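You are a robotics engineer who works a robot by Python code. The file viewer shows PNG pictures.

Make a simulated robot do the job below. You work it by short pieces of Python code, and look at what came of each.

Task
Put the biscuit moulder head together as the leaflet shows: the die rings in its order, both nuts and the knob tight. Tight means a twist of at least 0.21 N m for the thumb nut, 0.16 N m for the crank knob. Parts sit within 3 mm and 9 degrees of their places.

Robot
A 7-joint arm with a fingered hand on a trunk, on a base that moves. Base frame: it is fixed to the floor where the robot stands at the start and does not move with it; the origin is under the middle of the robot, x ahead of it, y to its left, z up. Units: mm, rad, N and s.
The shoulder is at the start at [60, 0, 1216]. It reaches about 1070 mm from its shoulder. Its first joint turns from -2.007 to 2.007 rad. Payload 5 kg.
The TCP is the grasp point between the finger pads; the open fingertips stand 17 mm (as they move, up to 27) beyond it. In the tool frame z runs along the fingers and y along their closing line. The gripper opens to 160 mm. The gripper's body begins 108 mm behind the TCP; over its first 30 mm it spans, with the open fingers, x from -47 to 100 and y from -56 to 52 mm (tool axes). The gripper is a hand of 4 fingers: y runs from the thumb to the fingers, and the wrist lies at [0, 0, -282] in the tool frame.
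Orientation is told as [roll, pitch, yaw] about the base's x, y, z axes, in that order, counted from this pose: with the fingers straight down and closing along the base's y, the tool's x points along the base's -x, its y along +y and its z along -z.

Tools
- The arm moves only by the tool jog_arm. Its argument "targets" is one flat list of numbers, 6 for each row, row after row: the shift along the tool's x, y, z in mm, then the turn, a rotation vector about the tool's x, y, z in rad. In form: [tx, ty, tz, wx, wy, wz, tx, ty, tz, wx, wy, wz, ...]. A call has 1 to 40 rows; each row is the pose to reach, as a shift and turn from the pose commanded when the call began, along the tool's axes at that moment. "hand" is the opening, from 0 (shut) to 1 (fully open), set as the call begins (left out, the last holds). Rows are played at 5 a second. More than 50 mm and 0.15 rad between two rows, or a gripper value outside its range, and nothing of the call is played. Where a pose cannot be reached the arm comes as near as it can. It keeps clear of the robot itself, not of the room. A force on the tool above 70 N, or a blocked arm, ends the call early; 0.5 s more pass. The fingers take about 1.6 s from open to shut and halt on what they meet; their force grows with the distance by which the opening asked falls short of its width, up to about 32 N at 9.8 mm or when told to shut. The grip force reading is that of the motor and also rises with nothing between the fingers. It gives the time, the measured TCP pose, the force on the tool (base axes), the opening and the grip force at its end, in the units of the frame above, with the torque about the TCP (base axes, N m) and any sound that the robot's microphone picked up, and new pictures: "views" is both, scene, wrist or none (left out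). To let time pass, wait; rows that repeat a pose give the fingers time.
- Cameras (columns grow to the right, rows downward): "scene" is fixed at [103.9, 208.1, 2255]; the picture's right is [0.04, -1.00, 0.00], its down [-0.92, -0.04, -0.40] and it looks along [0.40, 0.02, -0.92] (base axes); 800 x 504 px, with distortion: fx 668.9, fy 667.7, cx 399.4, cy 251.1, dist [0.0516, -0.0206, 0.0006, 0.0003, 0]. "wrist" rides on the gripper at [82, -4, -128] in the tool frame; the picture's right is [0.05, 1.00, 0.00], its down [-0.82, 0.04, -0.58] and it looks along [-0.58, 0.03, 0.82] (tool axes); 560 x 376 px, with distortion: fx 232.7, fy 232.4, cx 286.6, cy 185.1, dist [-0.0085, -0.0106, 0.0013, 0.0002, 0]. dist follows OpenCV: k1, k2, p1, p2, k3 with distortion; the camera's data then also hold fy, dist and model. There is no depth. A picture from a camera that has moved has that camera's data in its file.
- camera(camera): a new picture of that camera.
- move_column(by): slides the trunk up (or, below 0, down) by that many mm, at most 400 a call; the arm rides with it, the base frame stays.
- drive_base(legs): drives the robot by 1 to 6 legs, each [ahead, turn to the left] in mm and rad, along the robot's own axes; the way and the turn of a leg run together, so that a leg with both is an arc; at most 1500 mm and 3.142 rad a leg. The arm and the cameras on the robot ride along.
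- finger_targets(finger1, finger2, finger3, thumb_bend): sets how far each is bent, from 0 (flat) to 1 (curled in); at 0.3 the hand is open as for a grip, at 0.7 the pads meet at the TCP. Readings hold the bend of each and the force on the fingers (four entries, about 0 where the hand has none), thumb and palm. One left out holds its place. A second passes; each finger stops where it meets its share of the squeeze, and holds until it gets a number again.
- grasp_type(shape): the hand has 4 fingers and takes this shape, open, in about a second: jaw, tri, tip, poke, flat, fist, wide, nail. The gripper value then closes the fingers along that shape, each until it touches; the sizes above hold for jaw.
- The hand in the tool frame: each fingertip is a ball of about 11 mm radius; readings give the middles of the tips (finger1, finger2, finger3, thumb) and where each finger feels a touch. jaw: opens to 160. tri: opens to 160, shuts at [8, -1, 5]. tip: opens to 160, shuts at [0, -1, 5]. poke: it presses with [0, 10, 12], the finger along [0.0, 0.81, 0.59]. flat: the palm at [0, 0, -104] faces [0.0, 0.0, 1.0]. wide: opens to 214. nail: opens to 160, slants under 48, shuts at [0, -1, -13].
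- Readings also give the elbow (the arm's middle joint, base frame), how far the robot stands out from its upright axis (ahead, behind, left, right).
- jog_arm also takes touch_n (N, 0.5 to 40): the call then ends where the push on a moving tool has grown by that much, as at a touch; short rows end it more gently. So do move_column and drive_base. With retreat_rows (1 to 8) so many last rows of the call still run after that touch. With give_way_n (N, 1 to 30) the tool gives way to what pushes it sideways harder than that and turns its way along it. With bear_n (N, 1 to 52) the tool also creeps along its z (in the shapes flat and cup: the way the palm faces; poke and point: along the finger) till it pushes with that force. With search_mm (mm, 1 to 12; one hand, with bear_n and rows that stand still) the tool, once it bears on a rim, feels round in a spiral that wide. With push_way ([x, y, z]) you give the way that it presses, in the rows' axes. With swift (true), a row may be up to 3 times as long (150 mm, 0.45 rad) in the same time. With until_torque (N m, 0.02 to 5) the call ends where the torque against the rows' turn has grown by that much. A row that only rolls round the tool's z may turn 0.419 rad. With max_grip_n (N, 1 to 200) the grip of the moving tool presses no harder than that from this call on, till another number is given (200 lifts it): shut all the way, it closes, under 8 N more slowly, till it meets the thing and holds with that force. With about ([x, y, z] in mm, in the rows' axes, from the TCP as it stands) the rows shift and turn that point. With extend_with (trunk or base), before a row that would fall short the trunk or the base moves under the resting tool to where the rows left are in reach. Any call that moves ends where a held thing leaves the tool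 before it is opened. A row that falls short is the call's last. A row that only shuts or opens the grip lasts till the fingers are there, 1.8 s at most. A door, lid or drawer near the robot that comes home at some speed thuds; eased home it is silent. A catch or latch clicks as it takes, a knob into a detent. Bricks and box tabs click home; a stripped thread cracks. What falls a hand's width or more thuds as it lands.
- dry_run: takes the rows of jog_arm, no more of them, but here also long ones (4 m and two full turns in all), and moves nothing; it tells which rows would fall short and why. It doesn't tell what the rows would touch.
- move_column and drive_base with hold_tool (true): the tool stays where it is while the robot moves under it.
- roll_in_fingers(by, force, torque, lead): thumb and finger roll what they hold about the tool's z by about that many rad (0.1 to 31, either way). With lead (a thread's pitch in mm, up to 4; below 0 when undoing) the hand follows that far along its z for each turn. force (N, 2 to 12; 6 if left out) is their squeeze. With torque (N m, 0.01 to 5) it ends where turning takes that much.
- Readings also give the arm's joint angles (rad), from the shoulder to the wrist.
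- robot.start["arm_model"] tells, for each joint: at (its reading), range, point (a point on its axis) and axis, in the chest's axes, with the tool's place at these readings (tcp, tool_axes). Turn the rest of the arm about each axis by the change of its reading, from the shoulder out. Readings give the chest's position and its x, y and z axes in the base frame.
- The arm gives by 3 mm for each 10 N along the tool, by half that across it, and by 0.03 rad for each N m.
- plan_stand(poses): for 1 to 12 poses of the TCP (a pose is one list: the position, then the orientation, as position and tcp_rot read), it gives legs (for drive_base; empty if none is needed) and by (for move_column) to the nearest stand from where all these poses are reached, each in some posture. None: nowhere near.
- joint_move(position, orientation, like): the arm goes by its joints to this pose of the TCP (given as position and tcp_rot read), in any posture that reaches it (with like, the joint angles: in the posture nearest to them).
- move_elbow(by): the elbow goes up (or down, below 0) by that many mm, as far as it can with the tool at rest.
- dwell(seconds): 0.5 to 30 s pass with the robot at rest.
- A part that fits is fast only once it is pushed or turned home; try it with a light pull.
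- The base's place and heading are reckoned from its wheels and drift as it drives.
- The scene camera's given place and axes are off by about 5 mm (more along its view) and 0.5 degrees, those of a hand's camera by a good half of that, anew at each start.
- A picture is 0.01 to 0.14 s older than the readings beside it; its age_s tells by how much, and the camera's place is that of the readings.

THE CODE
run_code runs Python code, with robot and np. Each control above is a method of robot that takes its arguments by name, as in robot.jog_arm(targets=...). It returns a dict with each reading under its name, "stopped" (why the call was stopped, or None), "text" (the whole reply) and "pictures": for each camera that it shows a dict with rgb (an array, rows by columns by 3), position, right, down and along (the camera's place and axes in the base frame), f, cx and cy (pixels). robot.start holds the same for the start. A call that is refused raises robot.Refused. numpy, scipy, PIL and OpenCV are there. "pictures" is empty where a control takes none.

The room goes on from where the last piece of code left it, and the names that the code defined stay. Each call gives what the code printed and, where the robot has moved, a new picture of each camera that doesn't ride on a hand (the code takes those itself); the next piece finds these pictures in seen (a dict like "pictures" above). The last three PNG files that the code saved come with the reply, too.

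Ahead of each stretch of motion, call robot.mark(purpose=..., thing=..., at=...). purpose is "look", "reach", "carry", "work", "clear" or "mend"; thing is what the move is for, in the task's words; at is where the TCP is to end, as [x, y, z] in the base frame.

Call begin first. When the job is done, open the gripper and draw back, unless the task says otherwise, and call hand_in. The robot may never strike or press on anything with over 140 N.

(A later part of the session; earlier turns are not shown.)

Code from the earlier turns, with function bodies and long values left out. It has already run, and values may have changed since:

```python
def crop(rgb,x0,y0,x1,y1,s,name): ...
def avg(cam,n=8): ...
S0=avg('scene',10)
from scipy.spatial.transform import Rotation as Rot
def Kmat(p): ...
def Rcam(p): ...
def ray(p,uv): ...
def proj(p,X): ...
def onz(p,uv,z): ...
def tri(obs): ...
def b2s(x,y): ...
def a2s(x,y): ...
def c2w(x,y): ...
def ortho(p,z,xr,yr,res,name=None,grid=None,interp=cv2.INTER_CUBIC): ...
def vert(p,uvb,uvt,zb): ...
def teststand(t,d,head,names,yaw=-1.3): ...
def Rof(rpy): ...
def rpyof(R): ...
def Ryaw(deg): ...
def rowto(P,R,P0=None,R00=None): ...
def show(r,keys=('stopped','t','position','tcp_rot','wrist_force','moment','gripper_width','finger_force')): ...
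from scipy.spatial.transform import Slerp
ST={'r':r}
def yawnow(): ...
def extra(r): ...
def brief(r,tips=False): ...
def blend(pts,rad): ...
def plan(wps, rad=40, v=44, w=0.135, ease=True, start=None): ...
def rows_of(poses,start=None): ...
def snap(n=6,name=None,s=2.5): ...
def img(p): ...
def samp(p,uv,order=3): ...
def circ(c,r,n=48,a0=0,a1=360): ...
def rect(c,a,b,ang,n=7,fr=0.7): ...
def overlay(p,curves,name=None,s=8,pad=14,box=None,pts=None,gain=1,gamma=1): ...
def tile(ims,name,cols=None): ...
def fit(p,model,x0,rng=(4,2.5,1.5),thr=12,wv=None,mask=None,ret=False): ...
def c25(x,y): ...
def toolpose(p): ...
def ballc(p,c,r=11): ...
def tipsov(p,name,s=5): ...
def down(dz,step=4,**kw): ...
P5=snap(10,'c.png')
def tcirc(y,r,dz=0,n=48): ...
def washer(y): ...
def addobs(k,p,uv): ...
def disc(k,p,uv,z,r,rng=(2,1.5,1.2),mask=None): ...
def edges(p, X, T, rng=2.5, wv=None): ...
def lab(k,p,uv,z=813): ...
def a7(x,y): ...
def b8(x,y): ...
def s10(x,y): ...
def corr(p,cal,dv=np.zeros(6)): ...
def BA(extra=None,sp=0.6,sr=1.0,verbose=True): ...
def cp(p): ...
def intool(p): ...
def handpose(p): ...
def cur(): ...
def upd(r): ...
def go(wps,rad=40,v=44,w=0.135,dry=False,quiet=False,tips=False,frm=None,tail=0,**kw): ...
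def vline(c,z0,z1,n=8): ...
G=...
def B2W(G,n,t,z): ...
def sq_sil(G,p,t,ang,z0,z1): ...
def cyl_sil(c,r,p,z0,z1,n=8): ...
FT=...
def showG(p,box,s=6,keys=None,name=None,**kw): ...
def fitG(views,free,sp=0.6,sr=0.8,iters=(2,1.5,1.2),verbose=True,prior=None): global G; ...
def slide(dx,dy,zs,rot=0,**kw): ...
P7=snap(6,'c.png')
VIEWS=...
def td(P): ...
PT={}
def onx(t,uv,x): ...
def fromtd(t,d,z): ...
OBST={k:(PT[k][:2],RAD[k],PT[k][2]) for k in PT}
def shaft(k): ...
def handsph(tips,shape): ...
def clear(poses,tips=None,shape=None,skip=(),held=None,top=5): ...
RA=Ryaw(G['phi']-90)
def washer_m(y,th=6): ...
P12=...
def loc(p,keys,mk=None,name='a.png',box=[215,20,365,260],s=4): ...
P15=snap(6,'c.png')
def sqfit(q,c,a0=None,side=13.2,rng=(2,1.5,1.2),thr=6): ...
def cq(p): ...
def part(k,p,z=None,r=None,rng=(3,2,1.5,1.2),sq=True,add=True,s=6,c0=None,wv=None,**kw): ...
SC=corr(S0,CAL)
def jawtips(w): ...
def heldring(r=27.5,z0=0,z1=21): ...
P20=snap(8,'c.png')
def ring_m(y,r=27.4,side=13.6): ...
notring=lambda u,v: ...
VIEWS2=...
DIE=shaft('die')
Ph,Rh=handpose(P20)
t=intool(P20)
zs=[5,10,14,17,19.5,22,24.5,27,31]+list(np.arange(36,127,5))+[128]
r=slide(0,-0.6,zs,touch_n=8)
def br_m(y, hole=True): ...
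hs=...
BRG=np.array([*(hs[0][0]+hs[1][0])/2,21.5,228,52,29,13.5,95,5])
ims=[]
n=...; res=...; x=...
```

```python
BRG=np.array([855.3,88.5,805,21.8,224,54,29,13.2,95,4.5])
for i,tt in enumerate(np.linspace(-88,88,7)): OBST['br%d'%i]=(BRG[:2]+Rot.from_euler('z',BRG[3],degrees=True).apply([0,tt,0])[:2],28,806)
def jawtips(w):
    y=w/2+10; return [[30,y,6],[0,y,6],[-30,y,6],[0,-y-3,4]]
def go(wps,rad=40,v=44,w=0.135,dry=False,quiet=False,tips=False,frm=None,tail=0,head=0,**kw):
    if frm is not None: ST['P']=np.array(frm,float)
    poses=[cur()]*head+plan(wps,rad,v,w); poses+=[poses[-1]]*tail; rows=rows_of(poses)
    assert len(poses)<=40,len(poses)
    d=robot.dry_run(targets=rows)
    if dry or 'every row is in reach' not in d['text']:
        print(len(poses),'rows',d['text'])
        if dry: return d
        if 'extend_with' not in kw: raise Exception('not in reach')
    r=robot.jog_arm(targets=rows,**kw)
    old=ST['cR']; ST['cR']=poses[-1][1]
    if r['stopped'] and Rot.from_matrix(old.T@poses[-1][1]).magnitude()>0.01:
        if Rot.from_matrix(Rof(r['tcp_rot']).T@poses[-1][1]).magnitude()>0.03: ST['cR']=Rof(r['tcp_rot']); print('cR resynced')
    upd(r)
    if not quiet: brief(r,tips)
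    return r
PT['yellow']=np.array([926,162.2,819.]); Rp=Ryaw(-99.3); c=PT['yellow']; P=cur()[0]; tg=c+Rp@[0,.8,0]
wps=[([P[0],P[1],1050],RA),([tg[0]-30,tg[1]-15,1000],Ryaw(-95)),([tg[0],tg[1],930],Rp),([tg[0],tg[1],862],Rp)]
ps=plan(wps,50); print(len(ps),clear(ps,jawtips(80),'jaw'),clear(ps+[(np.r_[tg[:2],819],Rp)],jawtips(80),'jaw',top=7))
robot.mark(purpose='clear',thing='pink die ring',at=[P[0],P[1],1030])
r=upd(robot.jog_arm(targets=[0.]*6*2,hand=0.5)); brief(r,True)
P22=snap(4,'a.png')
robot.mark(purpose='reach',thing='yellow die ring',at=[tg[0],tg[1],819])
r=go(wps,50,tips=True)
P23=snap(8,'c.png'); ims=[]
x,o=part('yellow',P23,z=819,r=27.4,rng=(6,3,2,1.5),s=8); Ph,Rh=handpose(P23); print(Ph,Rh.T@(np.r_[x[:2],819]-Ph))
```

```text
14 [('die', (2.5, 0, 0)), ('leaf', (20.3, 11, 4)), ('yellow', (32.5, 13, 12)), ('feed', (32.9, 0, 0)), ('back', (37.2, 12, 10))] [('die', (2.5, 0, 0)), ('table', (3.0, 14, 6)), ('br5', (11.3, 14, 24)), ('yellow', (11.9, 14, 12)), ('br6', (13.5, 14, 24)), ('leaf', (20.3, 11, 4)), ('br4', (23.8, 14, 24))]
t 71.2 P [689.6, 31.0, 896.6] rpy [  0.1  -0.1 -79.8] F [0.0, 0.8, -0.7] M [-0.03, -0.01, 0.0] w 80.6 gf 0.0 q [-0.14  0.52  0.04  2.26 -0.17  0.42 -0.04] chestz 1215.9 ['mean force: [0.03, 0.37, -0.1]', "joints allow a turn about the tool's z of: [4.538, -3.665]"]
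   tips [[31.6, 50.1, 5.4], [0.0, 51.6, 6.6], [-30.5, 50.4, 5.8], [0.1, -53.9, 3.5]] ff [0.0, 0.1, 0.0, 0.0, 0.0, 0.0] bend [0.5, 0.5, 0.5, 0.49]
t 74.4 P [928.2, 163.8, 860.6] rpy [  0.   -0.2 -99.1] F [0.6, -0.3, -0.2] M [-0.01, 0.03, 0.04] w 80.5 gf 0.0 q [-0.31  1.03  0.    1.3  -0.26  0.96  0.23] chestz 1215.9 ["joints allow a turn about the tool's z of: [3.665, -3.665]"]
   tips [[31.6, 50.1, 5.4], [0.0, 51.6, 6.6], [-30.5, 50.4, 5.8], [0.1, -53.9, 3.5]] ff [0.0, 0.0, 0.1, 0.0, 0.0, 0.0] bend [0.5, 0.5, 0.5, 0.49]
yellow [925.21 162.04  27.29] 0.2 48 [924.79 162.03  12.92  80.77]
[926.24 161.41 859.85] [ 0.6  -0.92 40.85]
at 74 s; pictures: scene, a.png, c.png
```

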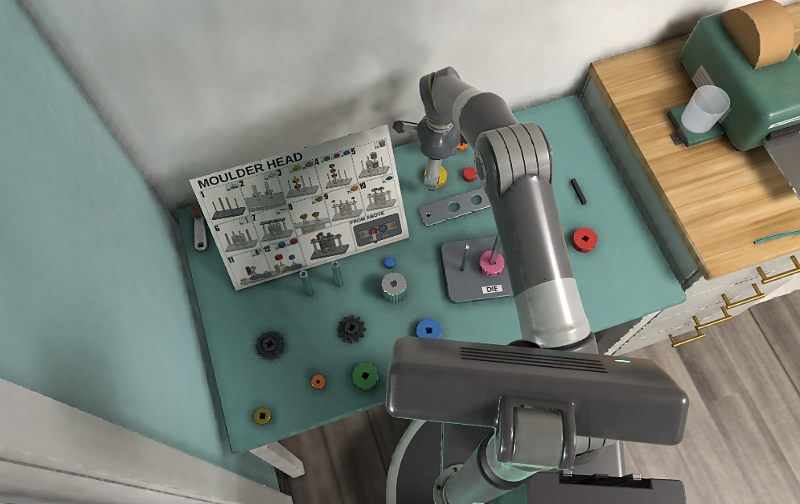

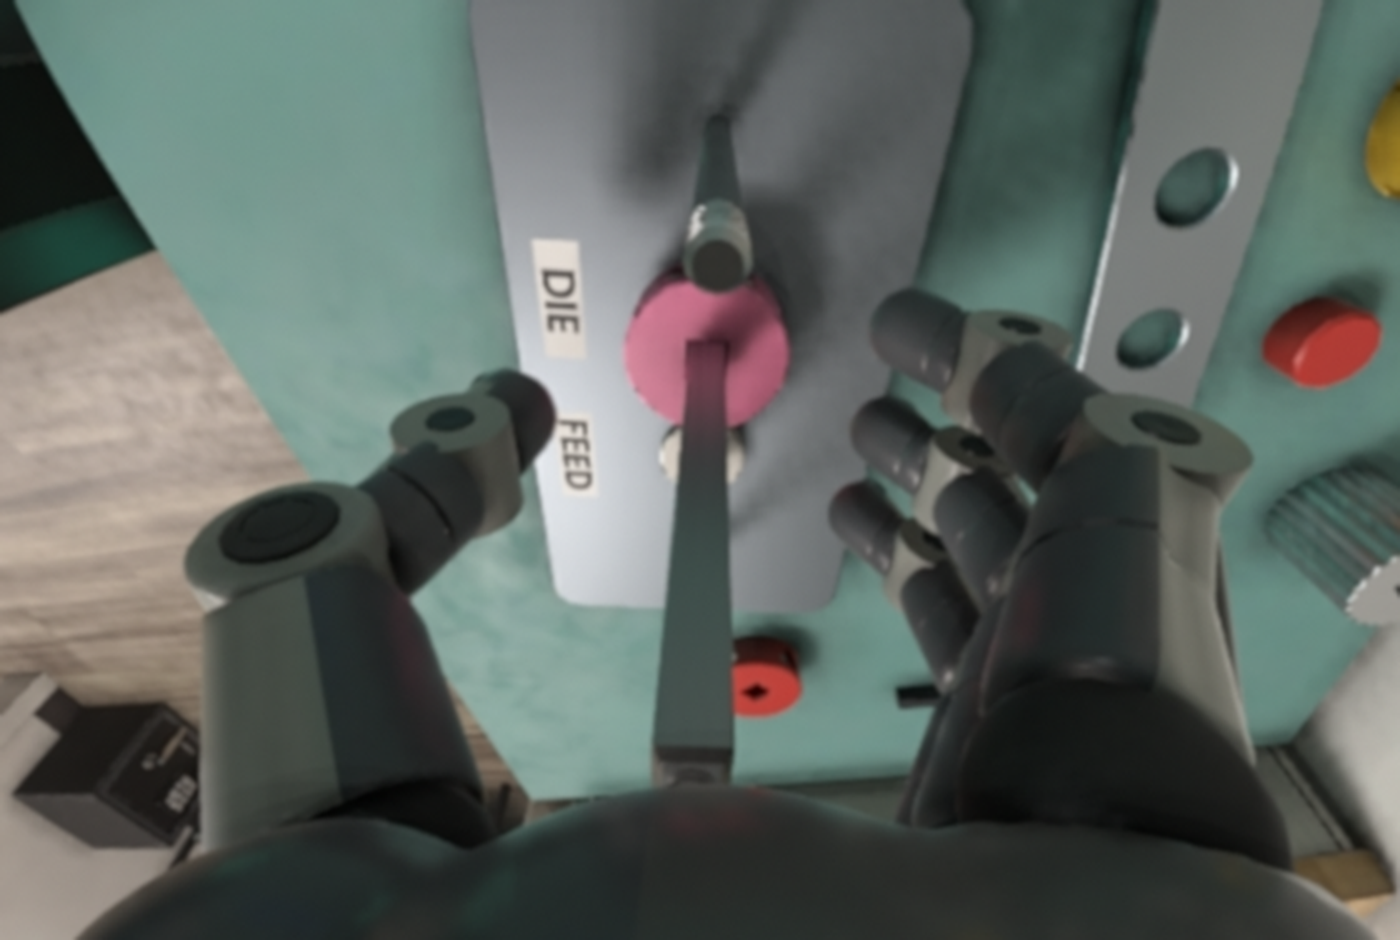

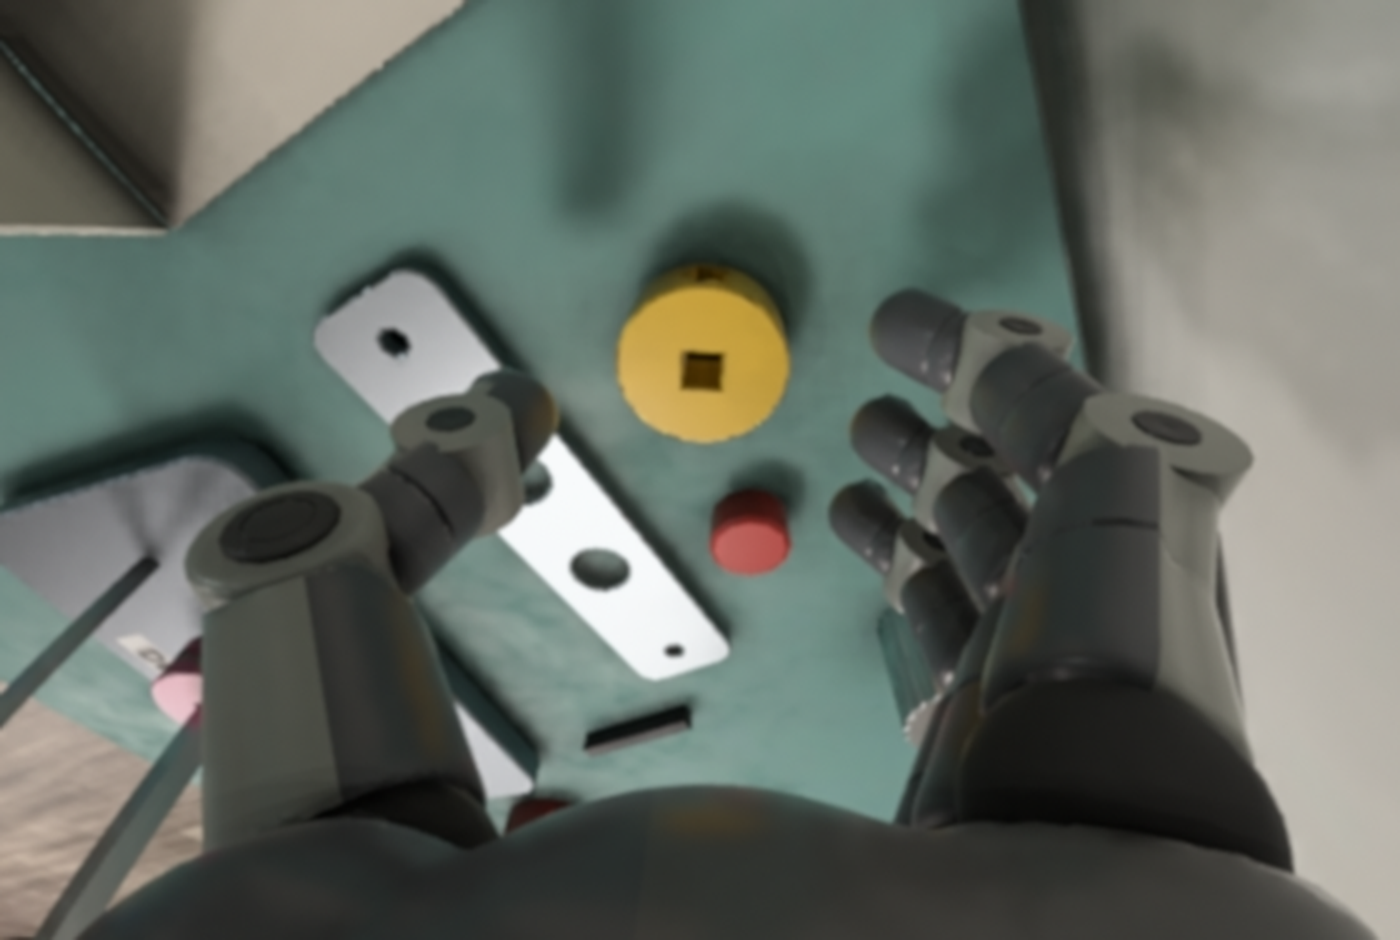

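```python
def stackz(p,c,z0,r=27.4,mask=None,name=None):
    q=cq(p); m=lambda y:circ([c[0]+y[0],c[1]+y[1],y[2]],r)
    x,res,n=fit(q,m,[0,0,z0],rng=(4,2,1.5,1.2),mask=mask); print('stack',x,round(res,2),n)
    m2=lambda y:circ([c[0],c[1],y[0]],y[1]); x2,res,n=fit(q,m2,[x[2],r],rng=(2,1.5,1.2),mask=mask); print('  on axis',x2,round(res,2),n)
    if name: overlay(q,[m(x)[0]],name,8,pad=12)
stackz(P22,DIE,839)
r=slide(0.6,-0.2,[11,25,35,39.5,40.7]); brief(r)
r=upd(robot.jog_arm(targets=[0.]*6*10,hand=0,max_grip_n=16)); brief(r,True)
P24=snap(4,'a.png')
assert r['finger_force']>8
OBST.pop('yellow')
robot.mark(purpose='carry',thing='yellow die ring',at=[DIE[0],DIE[1],897])
P=cur()[0]; tg=DIE-RA@[-0.8,-0.4,0]
wps=[([P[0],P[1],950],Rp),([tg[0]+70,tg[1]+40,1045],Ryaw(-85)),([tg[0],tg[1],1045],RA),([tg[0],tg[1],1026],RA)]
ps=plan(wps,50); print(len(ps),clear(ps,held=heldring()))
r=go(wps,50,tips=True); P25=snap(8,'c.png')
def lineup(p,k,keys,x0=[-.5,-.5,0,0,1,0],m=ring_m,h=21,mk=notring):
    fitG([(p,keys,mk)],[],sp=0.8,sr=0.8,iters=(2.5,1.5,1.2)); Ph,Rh=handpose(p)
    t=intool(p); x,res,n=fit(t,m,x0,rng=(3,2,1.5,1.2),thr=8); print('in hand',x,round(res,2),n)
    tile([overlay(t,[m(x)[0],tcirc(x,27.4,h)[0]],None,7,pad=8),showG(p,[215,20,345,160],5,keys=keys)],'b.png')
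    d=Rh.T@(shaft(k)-Ph); print('hand',Ph,np.degrees(rpyof(Rh)),'shaft in tool',d); return x,d
x,d=lineup(P25,'die',['lDIE','lFEED','Dsil','PLtop'])
```

```text
stack [  0.51   1.46 843.53] 0.37 36
  on axis [840.64  27.72] 0.52 31
t 75.9 P [927.2, 161.4, 820.2] rpy [  0.1  -0.2 -99.1] F [0.0, -0.4, -0.5] M [0.02, 0.01, 0.05] w 80.5 gf 0.0 q [-0.3   1.1   0.01  1.27 -0.25  0.9   0.24] chestz 1215.9 ["joints allow a turn about the tool's z of: [3.665, -3.665]"]
t 79.0 P [927.3, 161.4, 820.0] rpy [  0.1  -0.2 -99.1] F [0.6, -0.1, 0.6] M [-0.04, -0.01, 0.02] w 41.1 gf 16.6 q [-0.3   1.1   0.01  1.27 -0.25  0.9   0.24] chestz 1215.9 ['mean force: [-0.09, -0.06, 0.06]', 'touch: [[23.4, 14.8, 6.3], [-0.9, 27.8, 5.9], [-22.4, 14.4, 4.8], [1.0, -27.1, 4.5]]', "joints allow a turn about the tool's z of: [3.665, -3.665]"]
   tips [[30.1, 20.7, 6.6], [0.0, 36.0, 5.6], [-30.2, 19.1, 4.9], [0.3, -36.7, 3.8]] ff [4.7, 5.5, 3.9, 0.0, 13.9, 0.0] bend [0.65, 0.57, 0.66, 0.57]
12 [('die', (9.0, 11, 46)), ('table', (9.1, 0, 38)), ('leaf', (21.4, 3, 4)), ('knob', (24.1, 0, 18)), ('br5', (27.7, 0, 24))]
t 81.9 P [689.6, 29.0, 1028.4] rpy [  0.    0.2 -79.9] F [-0.4, 0.4, -1.0] M [0.03, 0.02, 0.0] w 40.6 gf 16.9 q [-0.12  0.21  0.06  2.24 -0.22  0.81 -0.19] chestz 1215.9 ['touch: [[23.5, 15.0, 5.6], [-1.1, 28.0, 6.2], [-23.0, 15.0, 5.8], [1.3, -27.8, 4.0]]', "joints allow a turn about the tool's z of: [5.236, -2.967]"]
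   tips [[29.7, 19.8, 6.9], [0.0, 36.0, 5.6], [-29.7, 19.4, 6.5], [0.3, -36.7, 3.8]] ff [5.2, 5.3, 3.8, 0.0, 13.1, 0.1] bend [0.65, 0.57, 0.66, 0.57]
{}
dv [ 0.36  0.71  0.47 -0.4  -0.22  0.32] sd [0.22 0.25 0.62]
[('lDIE', 28, 0.3), ('lFEED', 15, 0.7), ('Dsil', 10, 0.3), ('PLtop', 12, 0.5)]
in hand [ 0.65  0.28  2.62 -0.    1.46 -1.02] 0.2 79
hand [ 688.74   28.44 1028.79] [ -0.15   0.12 -80.02] shaft in tool [ 0.29  1.49 46.13]
at 82 s; pictures: scene, a.png, c.png, b.png
```

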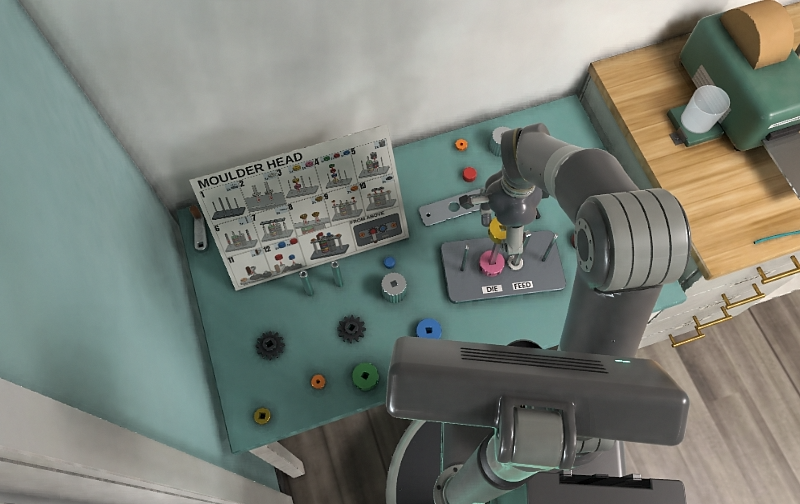

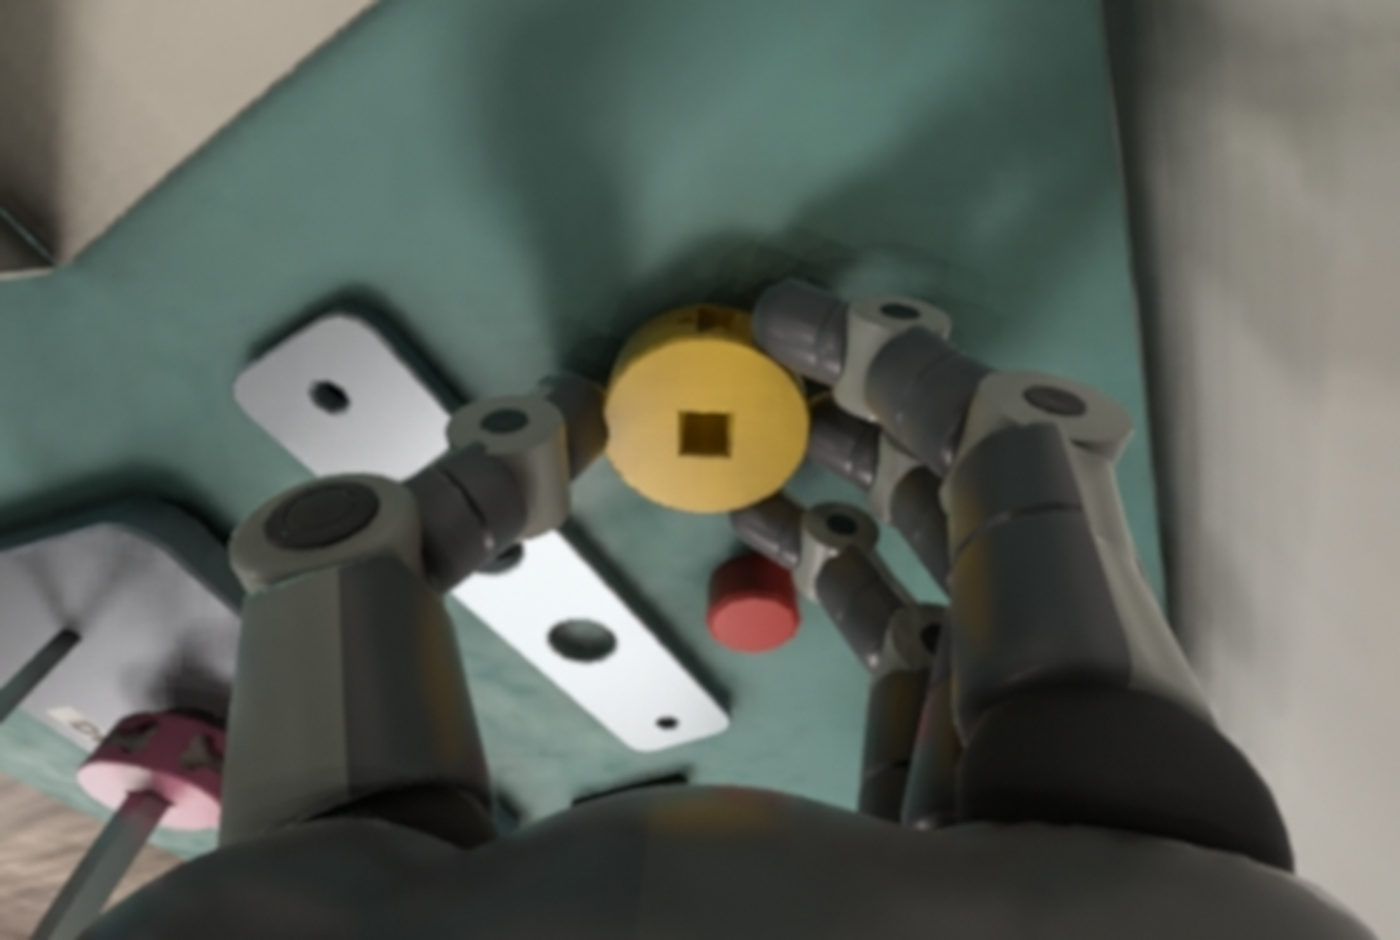

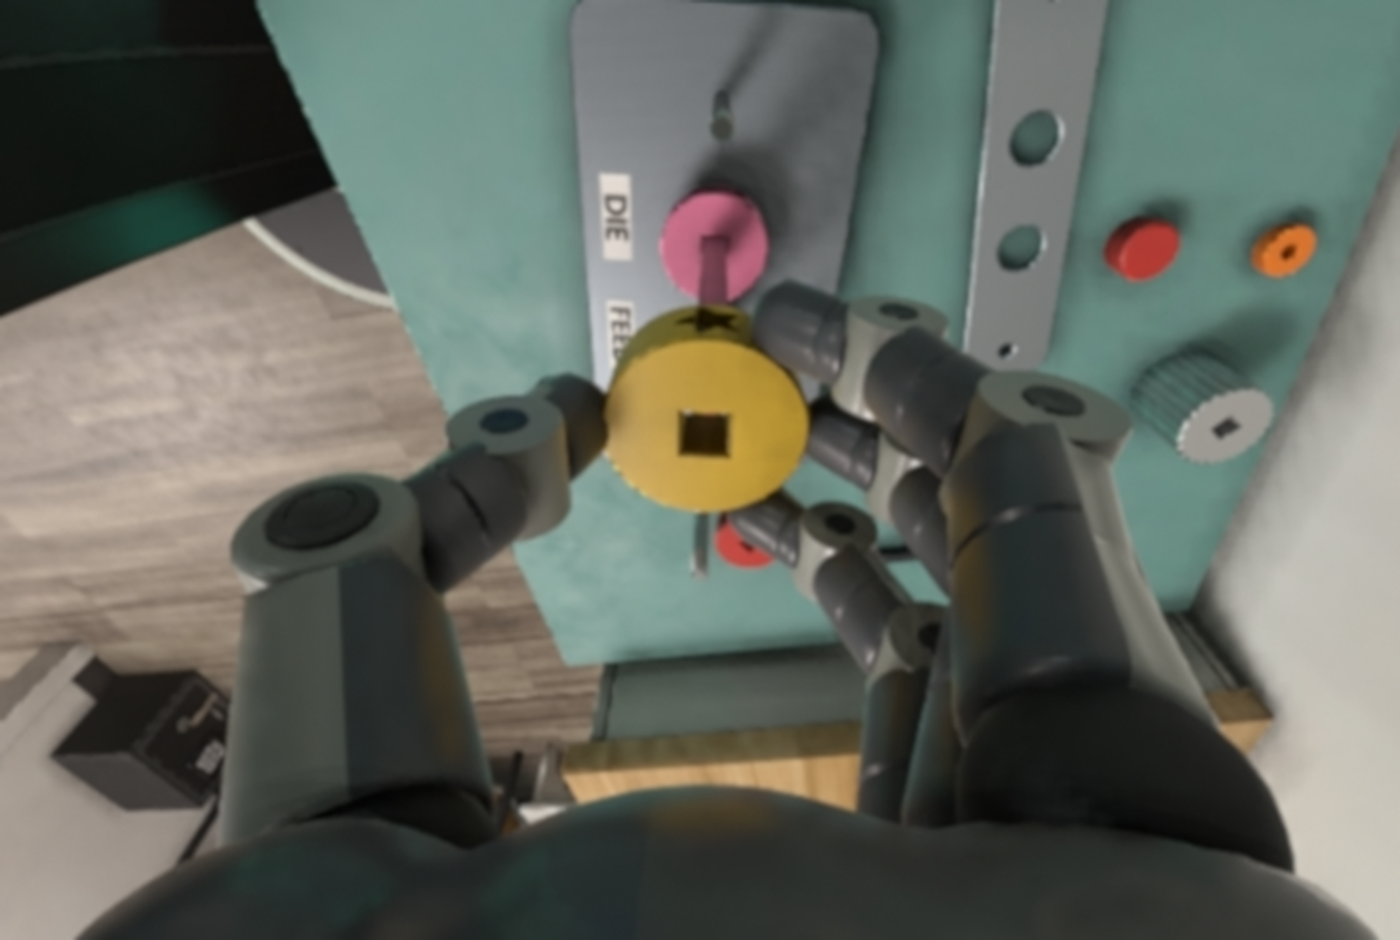

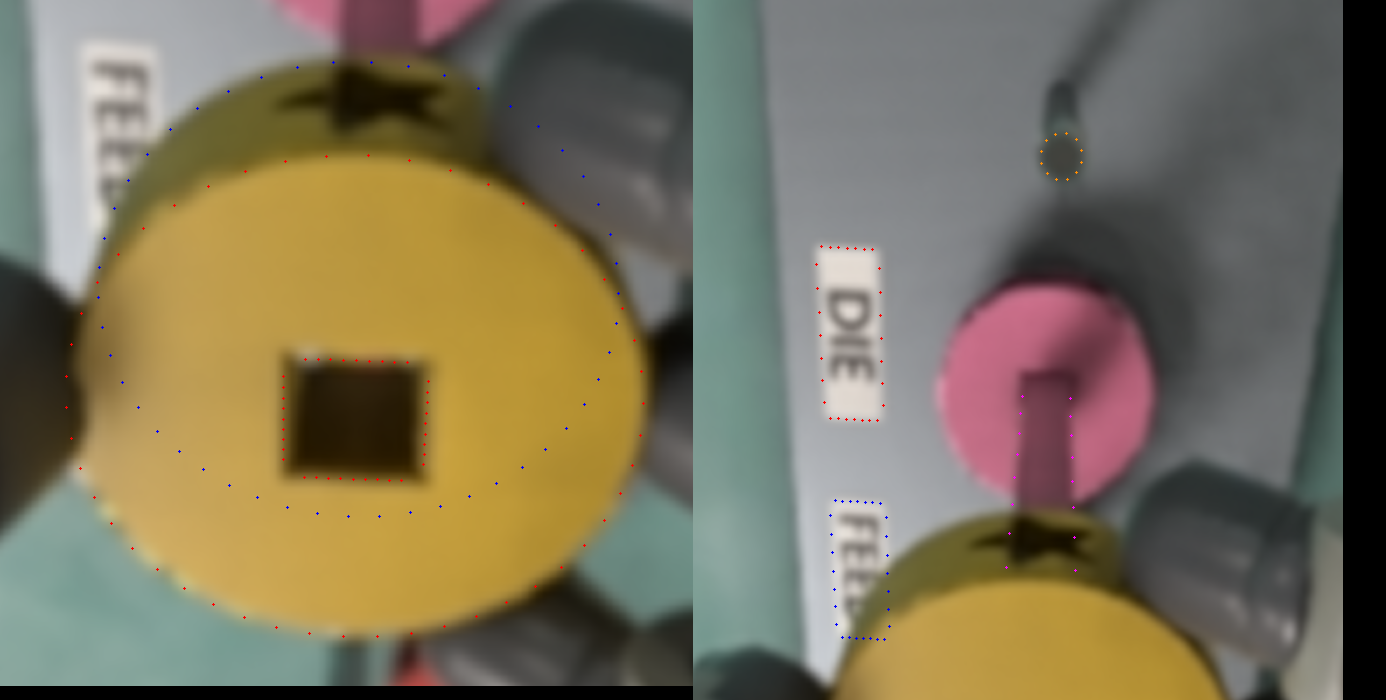

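```python
def insert(dx,dy,zc,zend,rot=0,tn=8):
    # zc: travel at which the part meets the shaft's shoulder
    zs=list(np.arange(zc-6,0,-5)[::-1])+[zc-3,zc-.5,zc+2,zc+4.5,zc+8]+list(np.arange(zc+13,zend-1,5))+[zend]
    zs=[z for z in zs if 0<z<=zend]
    return slide(dx,dy,zs,rot,touch_n=tn)
r=insert(-0.6,1.1,24,131); brief(r,True)
if not r['stopped']:
    robot.mark(purpose='clear',thing='yellow die ring',at=[DIE[0],DIE[1],1030])
    r=upd(robot.jog_arm(targets=[0.]*6*2,hand=0.47)); brief(r)
P26=snap(6,'c.png'); stackz(P26,DIE,863,name='a.png')
```

```text
t 88.1 P [690.2, 29.7, 896.2] rpy [ -0.3  -0.1 -80. ] F [-1.1, -2.5, 0.9] M [-0.02, 0.03, 0.01] w 40.2 gf 16.0 q [-0.14  0.52  0.04  2.26 -0.16  0.42 -0.05] chestz 1215.9 ['touch: [[24.0, 14.4, 6.1], [-1.1, 27.6, 6.4], [-23.4, 14.3, 5.7], [0.3, -27.9, 4.3]]', "joints allow a turn about the tool's z of: [4.538, -3.665]"]
   tips [[29.7, 19.8, 6.9], [0.2, 34.5, 5.6], [-30.7, 18.0, 6.4], [-0.2, -38.3, 4.0]] ff [4.9, 5.8, 5.1, 0.1, 14.7, 0.1] bend [0.65, 0.58, 0.66, 0.57]
t 89.6 P [690.8, 32.3, 895.7] rpy [ -0.2   0.  -80. ] F [0.2, -0.5, -0.3] M [-0.03, -0.01, 0.0] w 75.9 gf 0.0 q [-0.14  0.52  0.04  2.26 -0.16  0.42 -0.06] chestz 1215.9 ['mean force: [-0.16, -1.29, 0.23]', "joints allow a turn about the tool's z of: [4.538, -3.665]"]
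stack [ -0.11  -0.77 865.46] 0.25 40
  on axis [866.88  27.09] 0.32 37
at 90 s; pictures: scene, c.png, a.png
```

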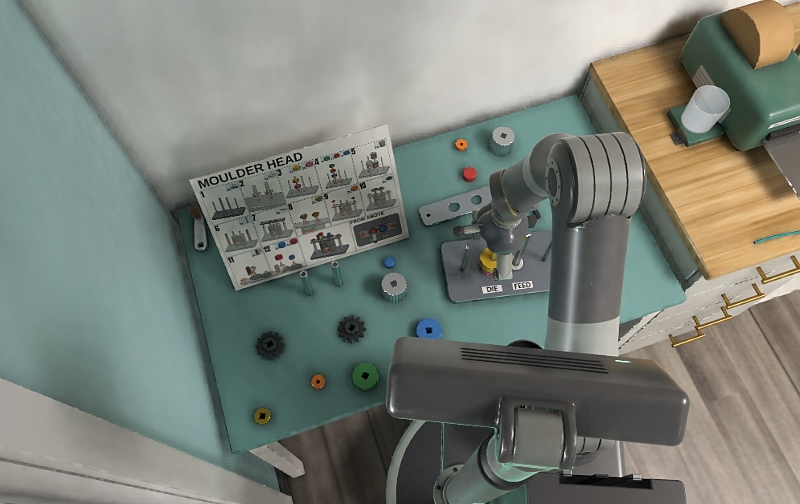

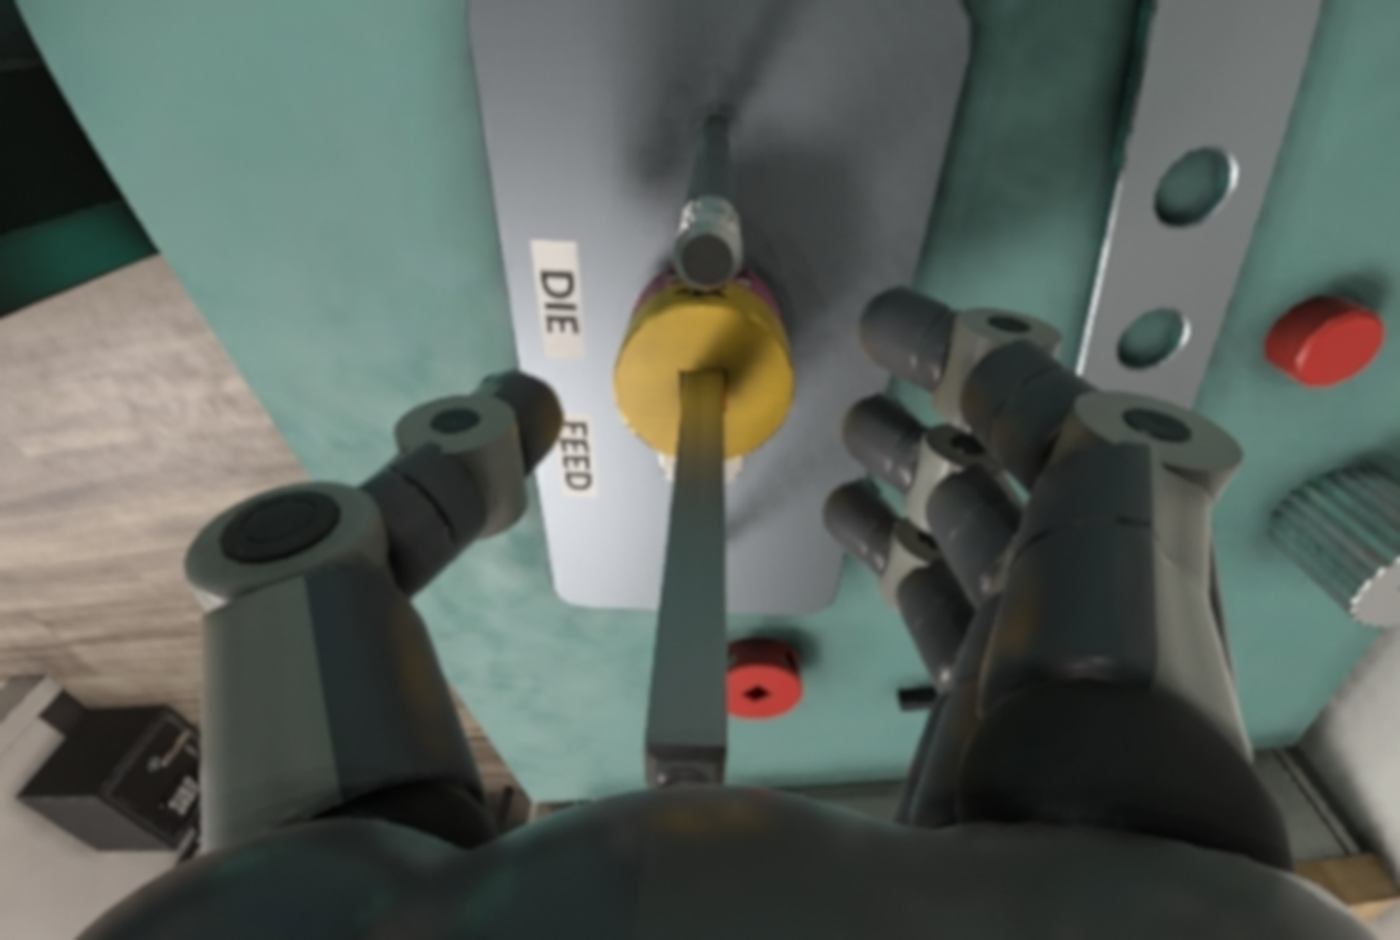

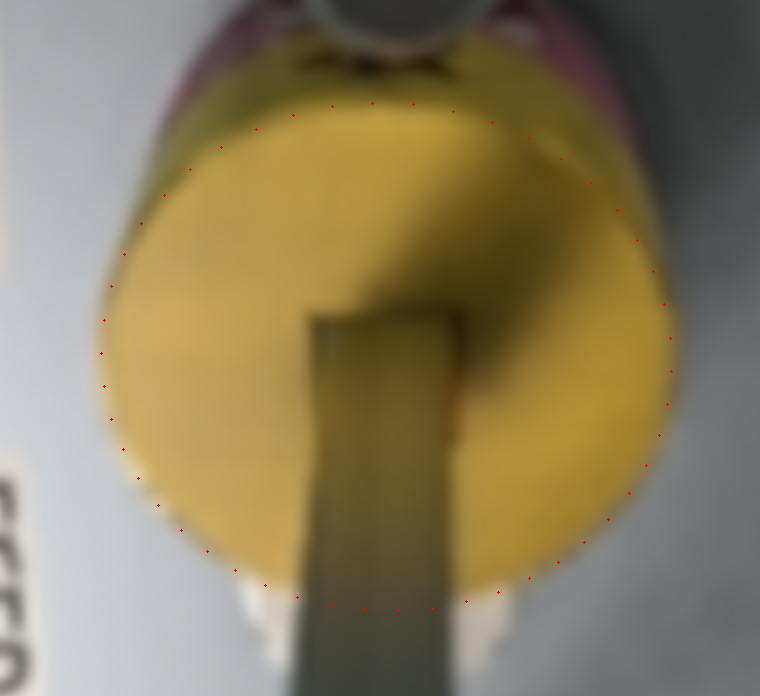

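```python
def approach(k,yaw,thing,zh=862,via=None,open_=76,zup=1045,rad=50,z=820,**kw):
    Rp=Ryaw(yaw); c=PT[k]; P,Rc=cur(); tg=c+Rp@[0,.6,0]
    mid=P[:2]+(tg[:2]-P[:2])*0.8
    wps=[([P[0],P[1],zup],Rc)]+(via if via is not None else [([mid[0],mid[1],1010],Rp)])+[([tg[0],tg[1],zh+70],Rp),([tg[0],tg[1],zh],Rp)]
    ps=plan(wps,rad); cl=clear(ps[2:]+[(np.r_[tg[:2],z],Rp)],jawtips(open_),'jaw',skip=('table',),top=6); print(len(ps),cl)
    return wps,tg,Rp
PT['blue']=np.array([528.3,166.2,821.]); PT['red']=np.array([769.8,-190.8,821.]); PT['green']=np.array([421.5,300.3,821.])
wps,tg,Rp=approach('blue',-80.7,'blue die ring')
robot.mark(purpose='reach',thing='blue die ring',at=[tg[0],tg[1],820])
r=go(wps,50,tips=True)
P27=snap(8,'c.png'); ims=[]
x,o=part('blue',P27,z=821,r=27.2,rng=(6,3,2,1.5),s=8); Ph,Rh=handpose(P27); print(Ph,Rh.T@(np.r_[x[:2],821]-Ph)); tile(ims,'a.png')
```

```text
12 [('blue', (9.6, 10, 12)), ('roll1', (14.8, 10, 10)), ('plate', (18.2, 10, 18)), ('die', (22.0, 2, 18)), ('bushR', (36.4, 10, 24)), ('feed', (38.5, 0, 18))]
t 92.5 P [529.6, 163.8, 861.3] rpy [  0.1   0.2 -80.5] F [0.2, 0.8, -1.0] M [0.03, 0.0, 0.01] w 75.8 gf 0.1 q [-0.66  0.53  0.06  2.5  -0.3   0.13  0.78] chestz 1215.9 ["joints allow a turn about the tool's z of: [3.84, -4.538]"]
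   tips [[30.1, 48.4, 6.0], [0.3, 47.9, 5.9], [-29.4, 48.0, 5.4], [-0.4, -50.5, 3.7]] ff [0.0, 0.1, 0.0, 0.1, 0.0, 0.1] bend [0.51, 0.51, 0.51, 0.51]
blue [528.27 166.14  26.91] 0.25 46 [528.16 165.97  13.12   7.17]
[528.12 162.36 862.5 ] [ 3.7   0.67 41.5 ]
at 92 s; pictures: scene, c.png, a.png
```

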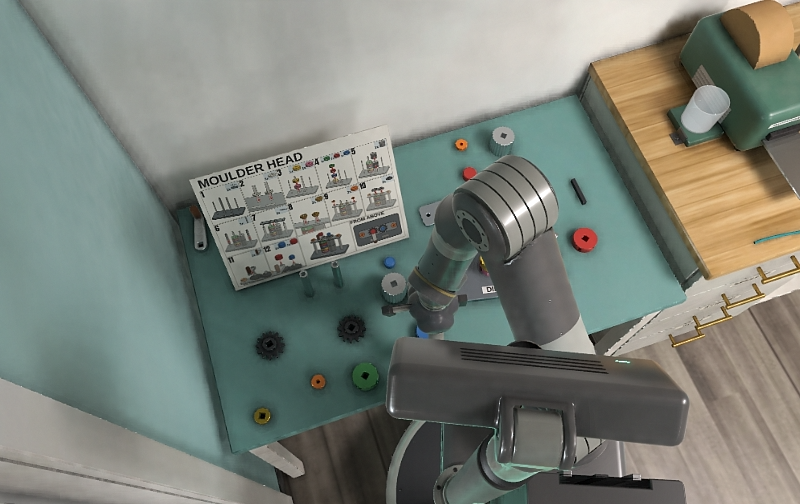

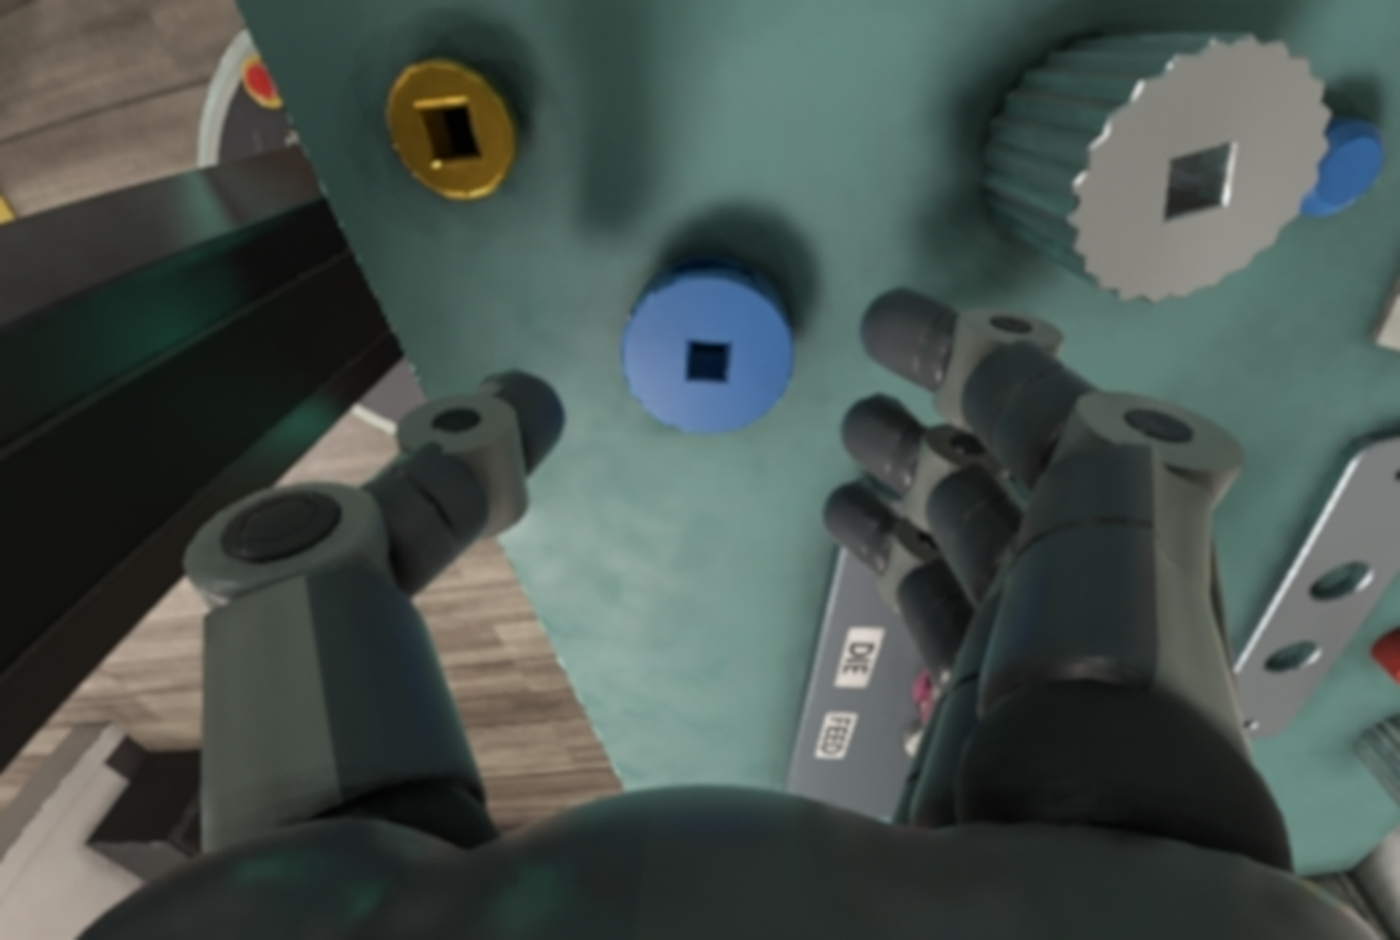

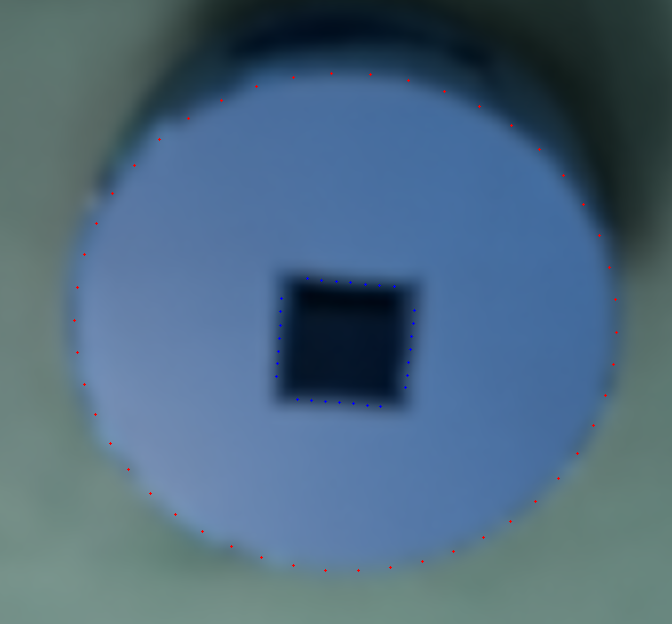

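```python
def pick(dx,dy,dz,rot=0,force=16,n=10):
    r=slide(dx,dy,[dz*f for f in(.27,.6,.86,.97,1)],rot); brief(r)
    r=upd(robot.jog_arm(targets=[0.]*6*n,hand=0,max_grip_n=force)); brief(r,True)
    return r
def carry(k,Rt,off=(0,0),zh=1026,zup=950,ztop=1045,via=None,held=None,rad=50,**kw):
    P,Rc=cur(); tg=shaft(k)-Rt@[off[0],off[1],0]; u=P[:2]-tg[:2]; u/=np.linalg.norm(u)
    Rm=Slerp([0,1],Rot.from_matrix([Rc,Rt]))([0.85])[0].as_matrix()
    wps=[([P[0],P[1],zup],Rc)]+(via if via is not None else [([*(tg[:2]+u*85),ztop],Rm)])+[([tg[0],tg[1],ztop],Rt),([tg[0],tg[1],zh],Rt)]
    ps=plan(wps,rad); cl=clear(ps,held=heldring() if held is None else held,skip=('table',)); print(len(ps),cl)
    assert cl[0][1][0]>2.5
    return go(wps,rad,tips=True,**kw)
ims=[]; part('roll1',P27,z=854,r=27.3,rng=(6,3,2,1.5)); part('bushR',P27,z=815,r=16.5,rng=(6,3,2,1.5)); tile(ims,'a.png')
r=pick(3.1,0.9,42,0.04); assert r['finger_force']>8
OBST.pop('blue')
robot.mark(purpose='carry',thing='blue die ring',at=[DIE[0],DIE[1],897])
r=carry('die',RA,zup=980)
P28=snap(8,'c.png'); G['h0']=70
x,d=lineup(P28,'die',['lDIE','lFEED','Dsil','PLtop'])
```

```text
roll1 [619.91 247.79  26.69] 0.64 34 [620.09 247.27  12.52  29.83]
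bushR [447.94 213.61  16.39] 0.29 48 [447.87 213.62  12.41  16.91]
t 93.7 P [531.4, 167.7, 819.6] rpy [  0.1   0.2 -83. ] F [-1.0, -0.5, -0.2] M [0.0, 0.01, 0.0] w 75.8 gf 0.1 q [-0.72  0.67  0.    2.46 -0.24  0.01  0.84] chestz 1215.9 ["joints allow a turn about the tool's z of: [3.84, -6.283]"]
t 96.6 P [531.2, 167.6, 819.6] rpy [  0.2   0.2 -83. ] F [0.2, -0.1, 0.6] M [-0.03, 0.0, -0.03] w 40.6 gf 15.7 q [-0.72  0.66  0.    2.46 -0.24  0.01  0.84] chestz 1215.9 ['mean force: [0.01, 0.08, 0.07]', 'touch: [[21.8, 12.0, 6.8], [-0.5, 27.5, 6.4], [-24.1, 16.6, 6.0], [0.7, -27.4, 3.9]]', "joints allow a turn about the tool's z of: [3.84, -6.283]"]
   tips [[30.5, 14.7, 4.9], [0.5, 35.1, 6.4], [-30.3, 23.7, 6.6], [-0.2, -38.1, 4.3]] ff [3.5, 5.4, 4.8, 0.1, 13.0, 0.0] bend [0.68, 0.58, 0.64, 0.57]
11 [('die', (9.0, 10, 46)), ('roll1', (28.8, 0, 10)), ('plate', (32.1, 0, 19)), ('feed', (33.1, 10, 42)), ('bushR', (41.9, 0, 25))]
t 99.3 P [688.9, 29.3, 1026.7] rpy [  0.    0.3 -80.2] F [0.8, -0.2, -0.5] M [-0.06, 0.01, -0.03] w 40.6 gf 16.5 q [-0.14  0.21  0.04  2.24 -0.22  0.81 -0.2 ] chestz 1215.9 ['touch: [[21.1, 12.5, 4.8], [-0.9, 27.0, 6.3], [-23.5, 16.4, 5.5], [1.0, -28.7, 4.6]]', "joints allow a turn about the tool's z of: [5.236, -2.967]"]
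   tips [[30.5, 14.7, 4.9], [0.5, 35.1, 6.4], [-30.3, 23.7, 6.6], [-0.2, -38.1, 4.3]] ff [3.8, 5.3, 5.5, 0.0, 13.0, 0.0] bend [0.68, 0.58, 0.64, 0.57]
{}
dv [ 0.52 -0.32  0.87 -0.43  0.36 -0.07] sd [0.25 0.27 0.72]
[('lDIE', 28, 0.3), ('lFEED', 15, 0.7), ('Dsil', 8, 0.6), ('PLtop', 11, 0.8)]
in hand [-2.22 -0.29  2.11 -0.12  1.57 -0.7 ] 0.22 78
hand [ 689.58   28.95 1027.63] [ -0.09   0.23 -80.16] shaft in tool [-0.15  0.52 44.97]
at 99 s; pictures: scene, a.png, c.png, b.png
```

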